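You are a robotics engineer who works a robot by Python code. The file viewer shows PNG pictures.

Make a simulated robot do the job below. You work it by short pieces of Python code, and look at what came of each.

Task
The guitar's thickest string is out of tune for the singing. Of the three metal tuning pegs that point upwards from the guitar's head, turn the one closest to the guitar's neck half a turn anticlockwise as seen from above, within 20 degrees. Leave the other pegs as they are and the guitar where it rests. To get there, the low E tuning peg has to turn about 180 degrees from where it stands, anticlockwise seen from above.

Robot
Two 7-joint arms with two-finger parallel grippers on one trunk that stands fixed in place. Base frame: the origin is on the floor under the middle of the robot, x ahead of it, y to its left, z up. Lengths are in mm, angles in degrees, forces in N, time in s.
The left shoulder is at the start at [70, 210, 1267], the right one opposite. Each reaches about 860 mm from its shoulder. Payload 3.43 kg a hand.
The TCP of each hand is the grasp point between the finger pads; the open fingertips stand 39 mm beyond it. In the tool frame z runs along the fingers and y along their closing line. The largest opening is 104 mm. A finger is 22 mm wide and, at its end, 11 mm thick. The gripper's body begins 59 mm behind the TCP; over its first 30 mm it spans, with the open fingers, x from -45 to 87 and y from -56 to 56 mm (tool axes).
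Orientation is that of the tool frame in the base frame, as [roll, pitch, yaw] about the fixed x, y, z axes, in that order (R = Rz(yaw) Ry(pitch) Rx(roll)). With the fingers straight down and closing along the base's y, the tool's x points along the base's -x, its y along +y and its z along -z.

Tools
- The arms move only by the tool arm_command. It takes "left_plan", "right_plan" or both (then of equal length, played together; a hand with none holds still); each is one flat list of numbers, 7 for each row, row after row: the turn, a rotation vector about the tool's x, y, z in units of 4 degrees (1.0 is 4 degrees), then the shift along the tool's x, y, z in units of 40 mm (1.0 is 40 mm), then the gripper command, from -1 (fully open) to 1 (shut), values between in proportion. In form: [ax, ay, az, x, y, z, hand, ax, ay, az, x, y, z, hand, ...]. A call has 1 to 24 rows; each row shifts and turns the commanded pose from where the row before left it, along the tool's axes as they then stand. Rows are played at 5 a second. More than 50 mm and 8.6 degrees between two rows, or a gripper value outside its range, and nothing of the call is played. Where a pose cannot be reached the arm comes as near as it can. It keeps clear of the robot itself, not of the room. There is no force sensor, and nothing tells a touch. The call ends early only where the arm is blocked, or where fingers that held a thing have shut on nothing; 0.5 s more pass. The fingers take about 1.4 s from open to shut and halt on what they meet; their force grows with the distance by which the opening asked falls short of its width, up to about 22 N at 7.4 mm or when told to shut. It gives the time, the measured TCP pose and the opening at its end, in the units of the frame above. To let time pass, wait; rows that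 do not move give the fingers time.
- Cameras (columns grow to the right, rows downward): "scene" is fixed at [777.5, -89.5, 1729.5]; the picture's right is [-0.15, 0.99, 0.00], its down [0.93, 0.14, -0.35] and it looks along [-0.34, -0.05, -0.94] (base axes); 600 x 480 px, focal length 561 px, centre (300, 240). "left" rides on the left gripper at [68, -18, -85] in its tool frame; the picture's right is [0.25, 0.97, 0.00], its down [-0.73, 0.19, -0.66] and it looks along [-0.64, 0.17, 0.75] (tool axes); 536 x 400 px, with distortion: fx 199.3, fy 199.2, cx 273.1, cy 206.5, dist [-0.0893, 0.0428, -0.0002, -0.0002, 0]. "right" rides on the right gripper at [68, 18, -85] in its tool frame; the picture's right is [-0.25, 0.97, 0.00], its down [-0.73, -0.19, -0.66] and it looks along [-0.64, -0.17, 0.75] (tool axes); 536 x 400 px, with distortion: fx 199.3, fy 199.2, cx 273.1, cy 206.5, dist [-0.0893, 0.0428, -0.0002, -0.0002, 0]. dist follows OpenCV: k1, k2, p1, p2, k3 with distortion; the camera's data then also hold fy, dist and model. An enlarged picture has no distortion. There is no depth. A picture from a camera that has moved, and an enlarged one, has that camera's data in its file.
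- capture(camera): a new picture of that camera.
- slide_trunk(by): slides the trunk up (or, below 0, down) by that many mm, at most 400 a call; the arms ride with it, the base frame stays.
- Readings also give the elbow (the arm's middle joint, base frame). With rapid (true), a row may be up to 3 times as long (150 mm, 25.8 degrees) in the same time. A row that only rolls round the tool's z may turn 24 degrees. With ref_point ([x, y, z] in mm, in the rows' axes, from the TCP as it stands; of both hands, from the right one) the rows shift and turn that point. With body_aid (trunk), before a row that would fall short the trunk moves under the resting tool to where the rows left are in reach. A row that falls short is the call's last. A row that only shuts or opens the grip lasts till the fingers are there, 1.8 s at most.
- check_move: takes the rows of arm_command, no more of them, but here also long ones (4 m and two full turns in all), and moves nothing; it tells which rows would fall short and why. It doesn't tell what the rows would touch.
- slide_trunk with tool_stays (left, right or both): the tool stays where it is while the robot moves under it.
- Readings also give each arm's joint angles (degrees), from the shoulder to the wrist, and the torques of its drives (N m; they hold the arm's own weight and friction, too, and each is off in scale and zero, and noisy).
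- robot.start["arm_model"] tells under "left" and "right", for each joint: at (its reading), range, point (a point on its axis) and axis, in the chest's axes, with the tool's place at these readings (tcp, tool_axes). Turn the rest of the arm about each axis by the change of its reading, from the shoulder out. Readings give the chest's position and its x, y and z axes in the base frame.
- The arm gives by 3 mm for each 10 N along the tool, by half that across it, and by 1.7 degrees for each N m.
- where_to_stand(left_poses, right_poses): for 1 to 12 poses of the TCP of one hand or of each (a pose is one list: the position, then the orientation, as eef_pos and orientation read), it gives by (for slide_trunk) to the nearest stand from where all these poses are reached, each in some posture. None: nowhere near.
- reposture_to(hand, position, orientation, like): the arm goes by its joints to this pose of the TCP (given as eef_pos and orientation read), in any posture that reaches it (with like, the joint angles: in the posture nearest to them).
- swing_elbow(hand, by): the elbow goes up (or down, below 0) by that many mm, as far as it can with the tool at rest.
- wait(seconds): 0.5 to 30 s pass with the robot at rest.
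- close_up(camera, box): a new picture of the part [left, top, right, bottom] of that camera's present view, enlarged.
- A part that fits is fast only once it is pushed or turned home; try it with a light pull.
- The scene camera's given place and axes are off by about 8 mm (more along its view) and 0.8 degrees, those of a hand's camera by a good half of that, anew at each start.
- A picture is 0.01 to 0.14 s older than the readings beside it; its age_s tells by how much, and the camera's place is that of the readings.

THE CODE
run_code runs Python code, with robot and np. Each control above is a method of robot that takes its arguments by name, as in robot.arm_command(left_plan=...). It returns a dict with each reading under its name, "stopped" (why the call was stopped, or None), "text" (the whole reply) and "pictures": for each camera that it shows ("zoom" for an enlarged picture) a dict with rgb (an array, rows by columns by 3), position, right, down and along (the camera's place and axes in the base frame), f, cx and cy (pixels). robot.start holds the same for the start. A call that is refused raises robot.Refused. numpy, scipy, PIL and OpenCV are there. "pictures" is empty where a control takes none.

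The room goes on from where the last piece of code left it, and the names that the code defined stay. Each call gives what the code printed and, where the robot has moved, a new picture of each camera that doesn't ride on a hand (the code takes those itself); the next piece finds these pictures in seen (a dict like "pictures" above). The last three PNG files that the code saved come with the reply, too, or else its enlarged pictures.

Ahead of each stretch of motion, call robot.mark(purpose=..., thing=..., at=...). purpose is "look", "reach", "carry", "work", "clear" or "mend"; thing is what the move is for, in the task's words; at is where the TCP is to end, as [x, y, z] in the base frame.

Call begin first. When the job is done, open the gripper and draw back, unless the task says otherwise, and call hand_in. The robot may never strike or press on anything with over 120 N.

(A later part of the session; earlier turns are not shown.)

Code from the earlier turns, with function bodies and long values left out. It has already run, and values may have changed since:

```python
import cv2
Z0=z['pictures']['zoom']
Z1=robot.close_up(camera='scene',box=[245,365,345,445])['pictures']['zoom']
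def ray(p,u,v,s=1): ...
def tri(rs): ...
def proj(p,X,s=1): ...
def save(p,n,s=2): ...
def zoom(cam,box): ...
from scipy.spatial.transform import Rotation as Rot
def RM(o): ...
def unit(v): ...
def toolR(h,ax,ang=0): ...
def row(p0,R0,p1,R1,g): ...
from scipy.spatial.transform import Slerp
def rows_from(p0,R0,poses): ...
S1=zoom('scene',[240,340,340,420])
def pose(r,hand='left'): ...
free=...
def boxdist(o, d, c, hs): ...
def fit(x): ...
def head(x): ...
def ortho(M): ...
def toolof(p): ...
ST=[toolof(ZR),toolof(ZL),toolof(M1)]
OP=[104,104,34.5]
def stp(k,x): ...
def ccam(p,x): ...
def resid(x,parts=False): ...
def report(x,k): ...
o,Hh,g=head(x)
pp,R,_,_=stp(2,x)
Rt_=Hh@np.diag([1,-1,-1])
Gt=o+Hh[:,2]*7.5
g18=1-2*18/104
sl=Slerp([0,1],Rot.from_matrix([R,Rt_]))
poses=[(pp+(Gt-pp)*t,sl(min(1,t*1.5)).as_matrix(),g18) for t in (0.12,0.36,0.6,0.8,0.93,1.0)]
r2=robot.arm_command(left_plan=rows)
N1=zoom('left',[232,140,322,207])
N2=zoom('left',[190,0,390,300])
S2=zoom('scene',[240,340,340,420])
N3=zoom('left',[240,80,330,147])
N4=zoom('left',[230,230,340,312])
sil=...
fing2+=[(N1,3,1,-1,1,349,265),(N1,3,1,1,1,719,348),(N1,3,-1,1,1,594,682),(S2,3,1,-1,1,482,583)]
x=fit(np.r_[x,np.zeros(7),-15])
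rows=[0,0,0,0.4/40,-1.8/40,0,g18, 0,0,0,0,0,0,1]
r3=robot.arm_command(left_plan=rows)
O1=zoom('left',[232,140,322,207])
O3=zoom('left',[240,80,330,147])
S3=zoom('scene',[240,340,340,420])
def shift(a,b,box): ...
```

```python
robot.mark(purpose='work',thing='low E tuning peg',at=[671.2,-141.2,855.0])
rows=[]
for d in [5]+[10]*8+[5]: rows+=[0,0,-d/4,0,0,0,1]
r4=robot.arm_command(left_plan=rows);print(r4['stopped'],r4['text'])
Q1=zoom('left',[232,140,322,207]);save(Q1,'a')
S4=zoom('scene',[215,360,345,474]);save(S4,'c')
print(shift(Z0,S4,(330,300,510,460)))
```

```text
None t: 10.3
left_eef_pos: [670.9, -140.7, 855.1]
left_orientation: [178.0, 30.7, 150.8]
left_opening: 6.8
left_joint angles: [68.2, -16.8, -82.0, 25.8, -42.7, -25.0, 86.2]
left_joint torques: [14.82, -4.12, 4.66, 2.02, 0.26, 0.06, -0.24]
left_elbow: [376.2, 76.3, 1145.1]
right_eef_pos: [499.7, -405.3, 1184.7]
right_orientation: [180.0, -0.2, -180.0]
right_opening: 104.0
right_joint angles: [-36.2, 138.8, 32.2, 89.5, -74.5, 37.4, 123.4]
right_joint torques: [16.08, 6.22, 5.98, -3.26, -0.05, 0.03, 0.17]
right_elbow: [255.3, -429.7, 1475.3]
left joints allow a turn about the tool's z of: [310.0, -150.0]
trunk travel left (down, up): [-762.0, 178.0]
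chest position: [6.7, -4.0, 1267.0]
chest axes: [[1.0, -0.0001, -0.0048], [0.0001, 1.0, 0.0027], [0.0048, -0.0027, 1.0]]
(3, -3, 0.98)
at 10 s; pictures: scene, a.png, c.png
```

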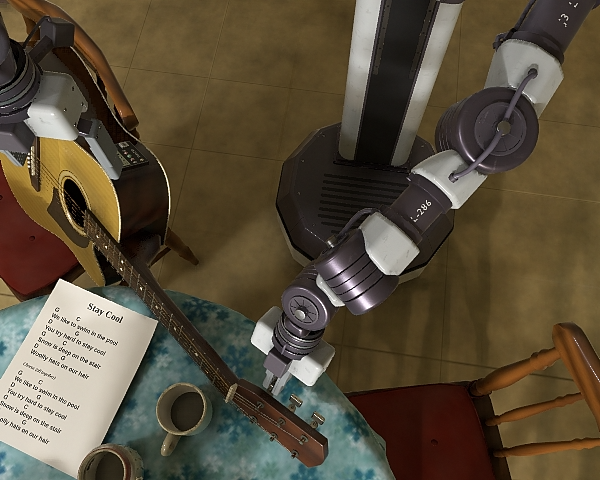

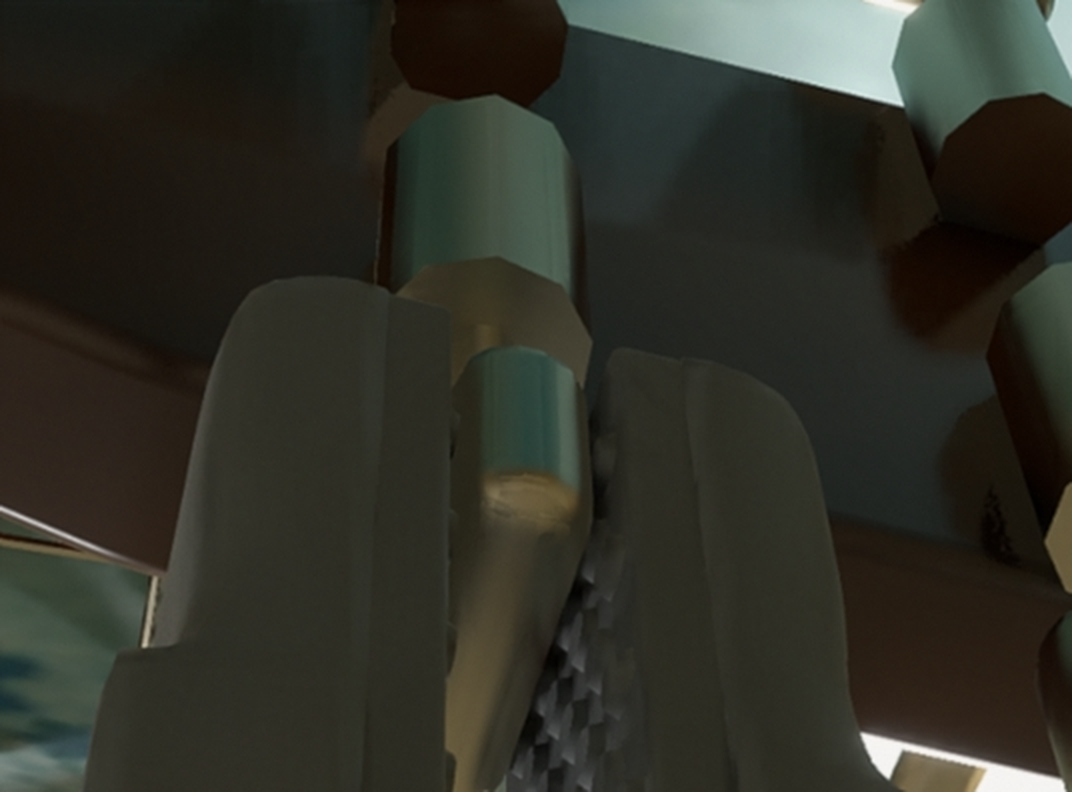

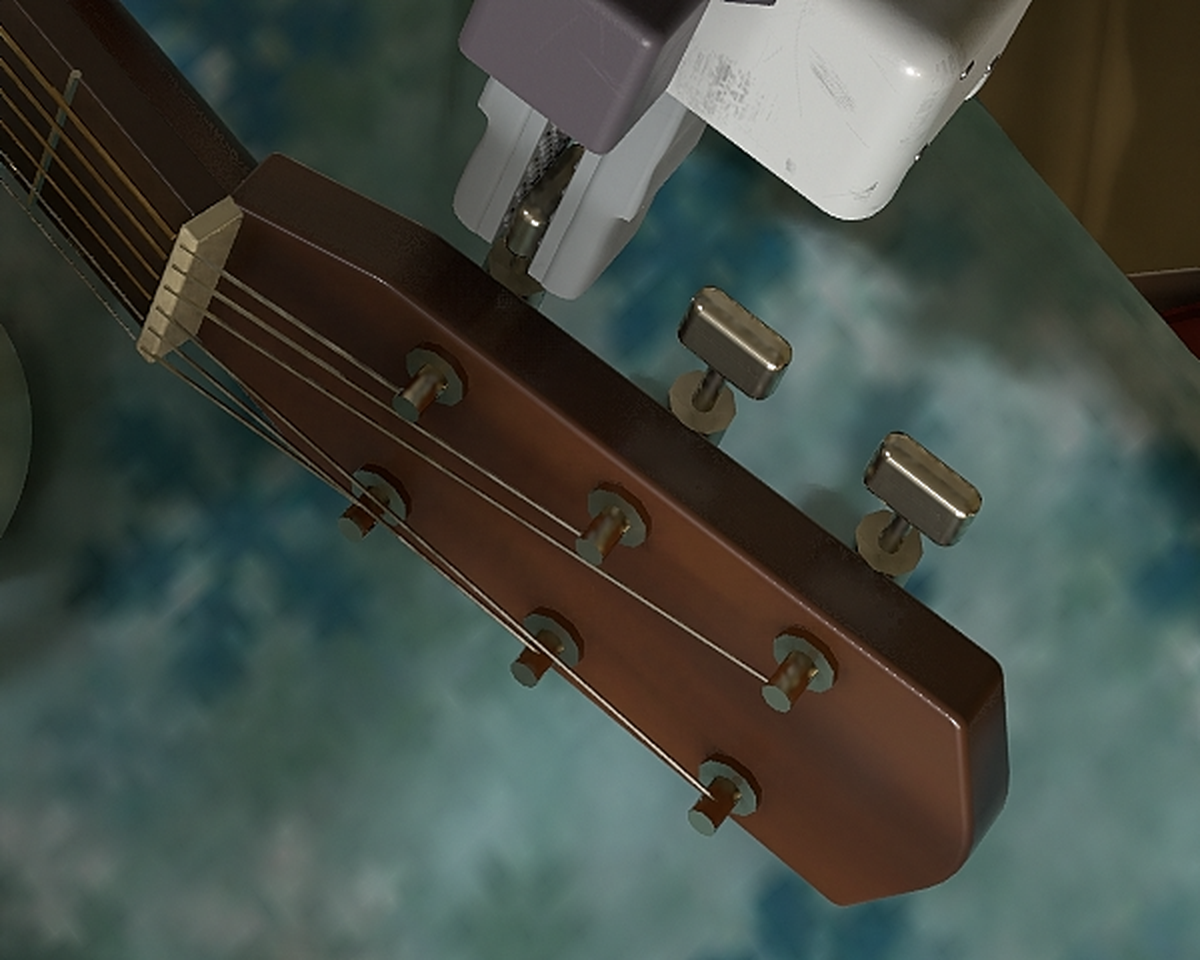

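```python
c=robot.check_move(left_plan=rows+[0,0,0,0,0,-2.5,0]);print(c['text'])
if 'every row is in reach' in c['text']:
    robot.mark(purpose='work',thing='low E tuning peg',at=[671.2,-141.2,855.0])
    r5=robot.arm_command(left_plan=rows);print(r5['stopped'],r5['text'])
    Q2=zoom('left',[232,140,322,207]);save(Q2,'a')
    S5=zoom('scene',[215,360,345,474]);save(S5,'c')
    print(shift(Z0,S5,(330,300,510,460)))
    for a,b in ((r3,r4),(r4,r5)): print(Rot.from_matrix(pose(b)[1]@pose(a)[1].T).as_rotvec(degrees=True)@Hh)
```

```text
every row is in reach
None t: 12.6
left_eef_pos: [669.3, -139.7, 855.4]
left_orientation: [-149.1, 1.8, -118.5]
left_opening: 6.8
left_joint angles: [57.9, -14.7, -52.6, 33.2, -33.1, -46.4, 145.8]
left_joint torques: [15.42, -6.75, 3.38, 7.74, 0.47, 0.09, -0.1]
left_elbow: [366.8, 94.8, 1102.8]
right_eef_pos: [497.9, -406.6, 1185.1]
right_orientation: [180.0, -0.2, -180.0]
right_opening: 104.0
right_joint angles: [-36.2, 138.8, 32.2, 89.4, -74.5, 37.4, 123.3]
right_joint torques: [13.98, 6.49, 6.32, -4.02, 0.09, 0.19, 0.09]
right_elbow: [255.3, -429.7, 1475.3]
left joints allow a turn about the tool's z of: [360.0, -50.0]
trunk travel left (down, up): [-762.0, 178.0]
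chest position: [5.8, -3.0, 1266.9]
chest axes: [[1.0, 0.0, -0.0039], [0.0, 1.0, 0.0022], [0.0039, -0.0022, 1.0]]
(5, -4, 0.97)
[ 0.05 -0.13 90.33]
[-0.16 -0.23 89.68]
at 13 s; pictures: scene, a.png, c.png
```

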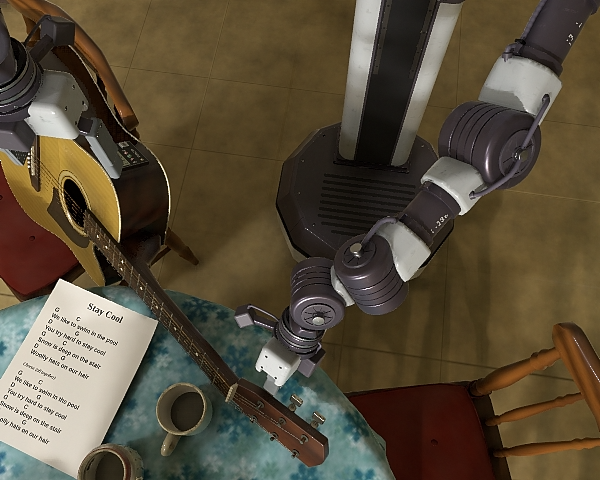

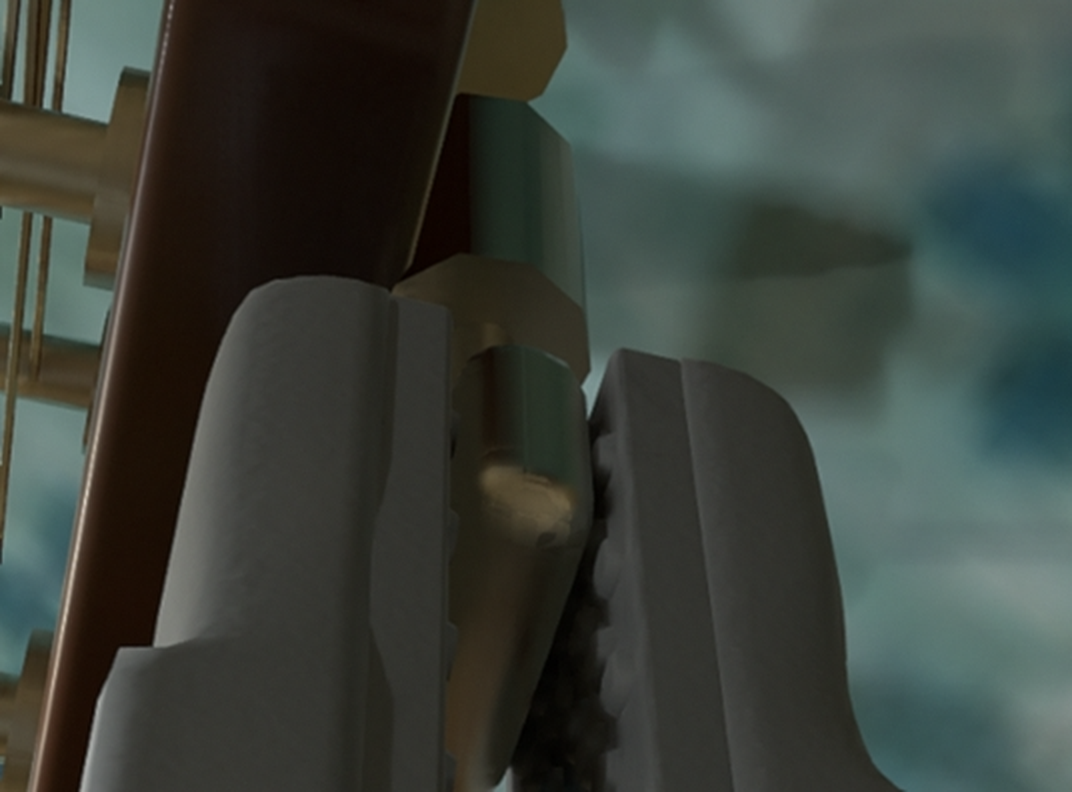

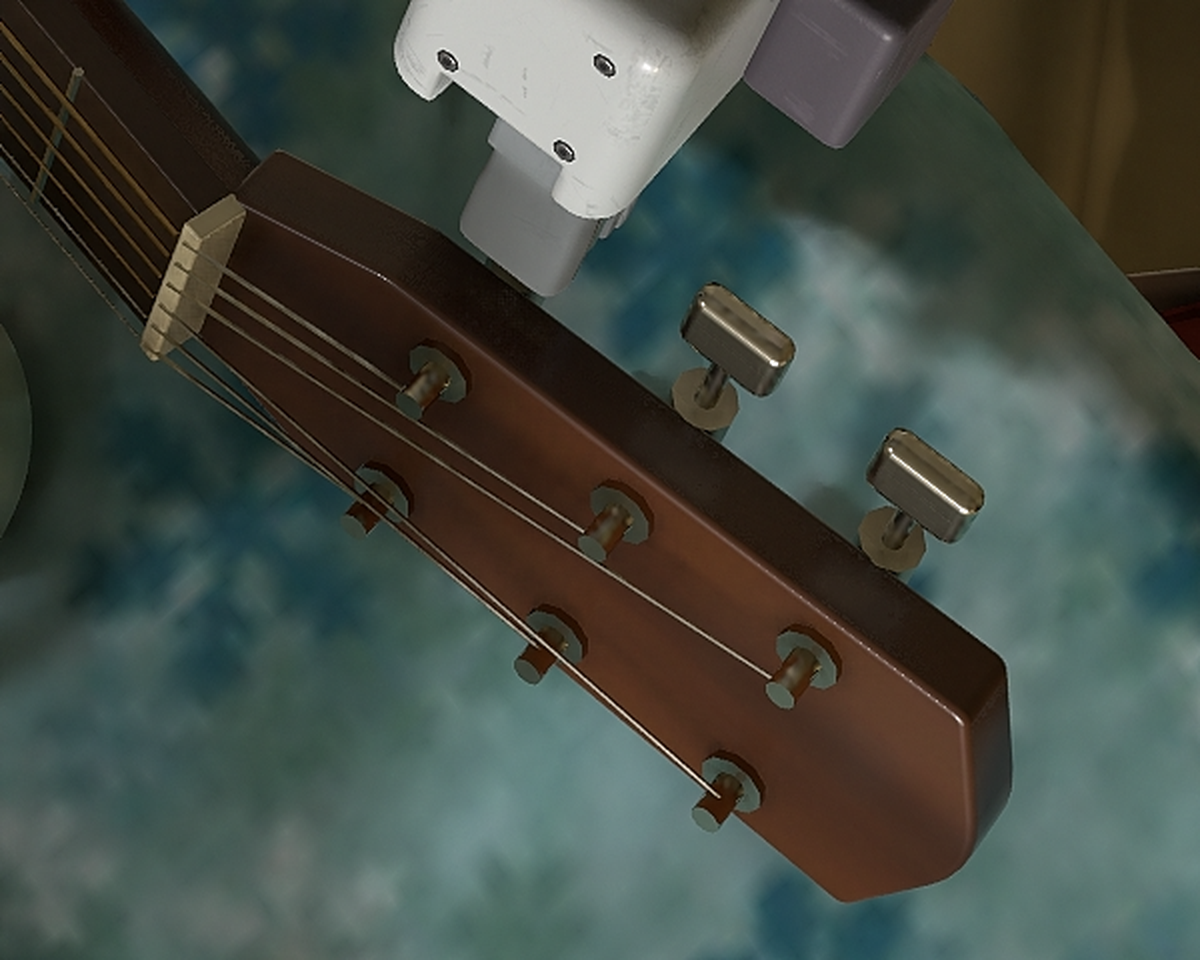

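```python
g20=1-2*20/104
rows=[0,0,0,0,0,0,g20]
for d,gg in ((8,g20),(16,g20),(22,g20),(24,-0.2),(24,-1),(22,-1),(16,-1),(8,-1)): rows+=[0,0,0,0,0,-d/40,gg]
c=robot.check_move(left_plan=rows);print(c['text'])
if 'every row is in reach' in c['text']:
    p5,R5=pose(r5)
    robot.mark(purpose='clear',thing='low E tuning peg',at=[float(v) for v in p5-140*R5[:,2]])
    r6=robot.arm_command(left_plan=rows);print(r6['stopped'],r6['text'])
    S6=zoom('scene',[245,365,345,445]);save(S6,'c')
    Q3=zoom('left',[180,60,380,260]);save(Q3,'a')
    print([shift(Z1,S6,b) for b in ((120,65,220,190),(250,170,350,290),(380,275,485,390))])
```

```text
every row is in reach
None t: 15.9
left_eef_pos: [605.2, -110.3, 976.2]
left_orientation: [-149.3, 1.8, -118.6]
left_opening: 103.7
left_joint angles: [45.6, -16.8, -17.8, 72.5, -71.8, -88.0, 158.1]
left_joint torques: [14.45, -7.24, 2.04, 9.24, 0.48, 0.28, -0.16]
left_elbow: [331.2, 99.7, 1053.1]
right_eef_pos: [498.3, -405.9, 1183.9]
right_orientation: [180.0, -0.2, -180.0]
right_opening: 104.0
right_joint angles: [-36.3, 138.8, 32.1, 89.2, -74.4, 37.5, 123.2]
right_joint torques: [16.14, 5.92, 6.22, -3.53, -0.03, 0.06, 0.21]
right_elbow: [255.3, -429.7, 1475.3]
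left joints allow a turn about the tool's z of: [360.0, 0.0]
trunk travel left (down, up): [-762.0, 178.0]
chest position: [6.0, -2.9, 1266.7]
chest axes: [[1.0, 0.0, -0.0041], [0.0, 1.0, 0.0021], [0.0041, -0.0021, 1.0]]
[(6, -5, 0.96), (6, -6, 0.97), (7, -6, 0.96)]
at 16 s; pictures: scene, c.png, a.png
```

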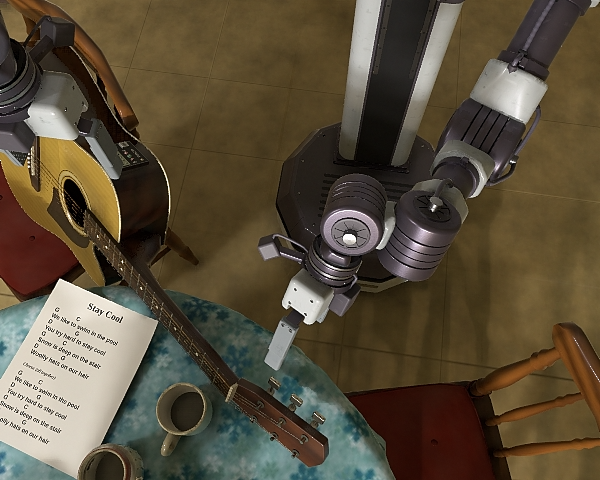

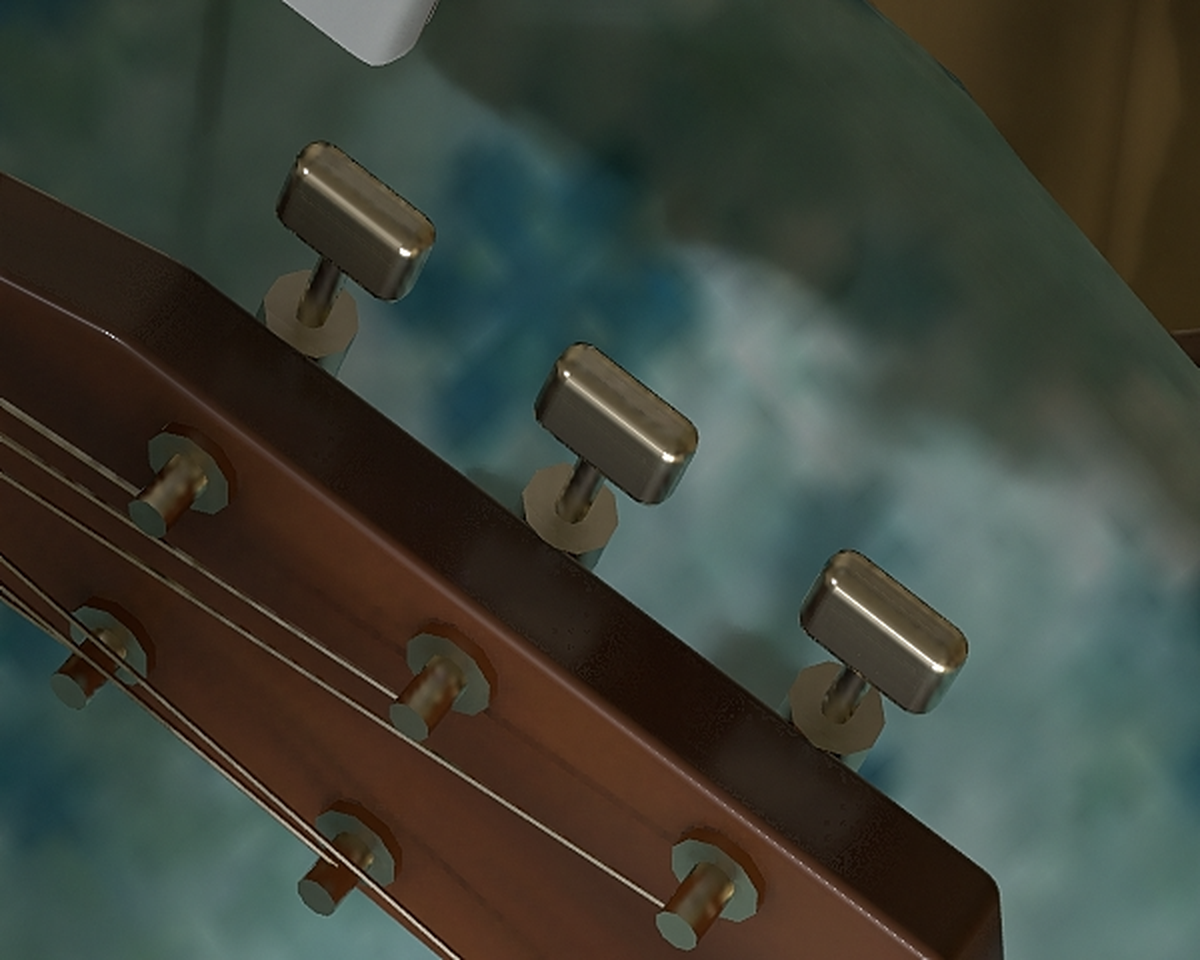

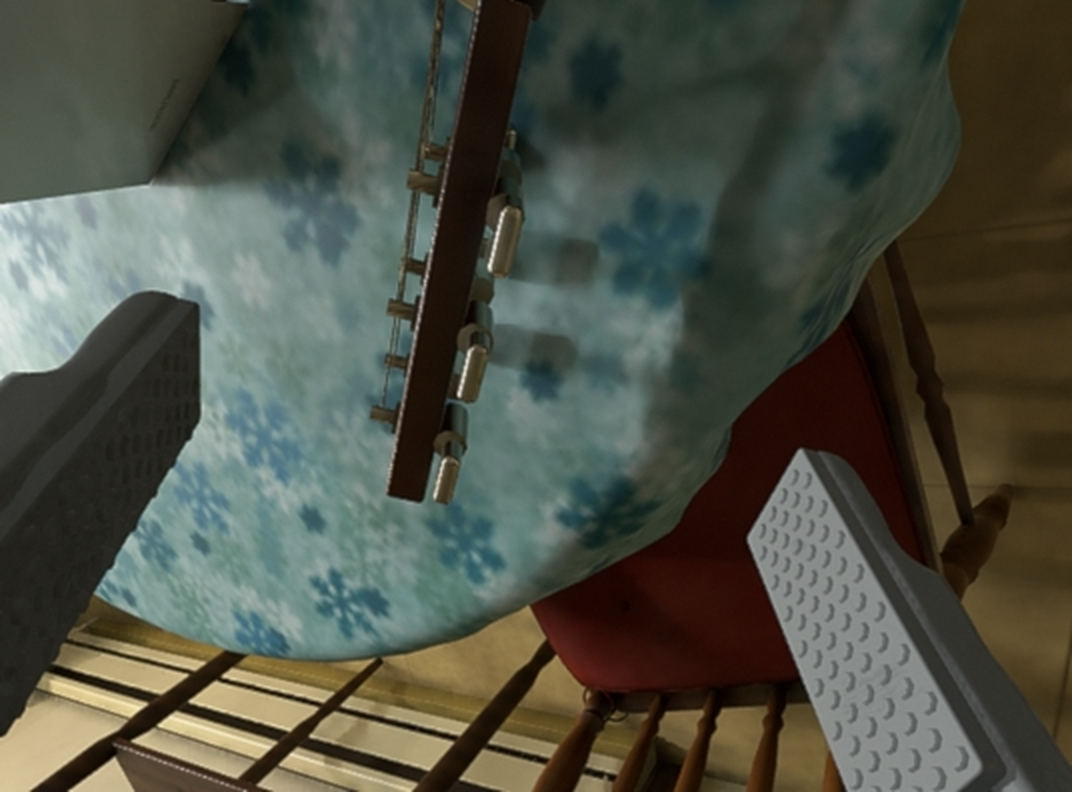

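Request:
hand_in()

```text
Handed in.
```

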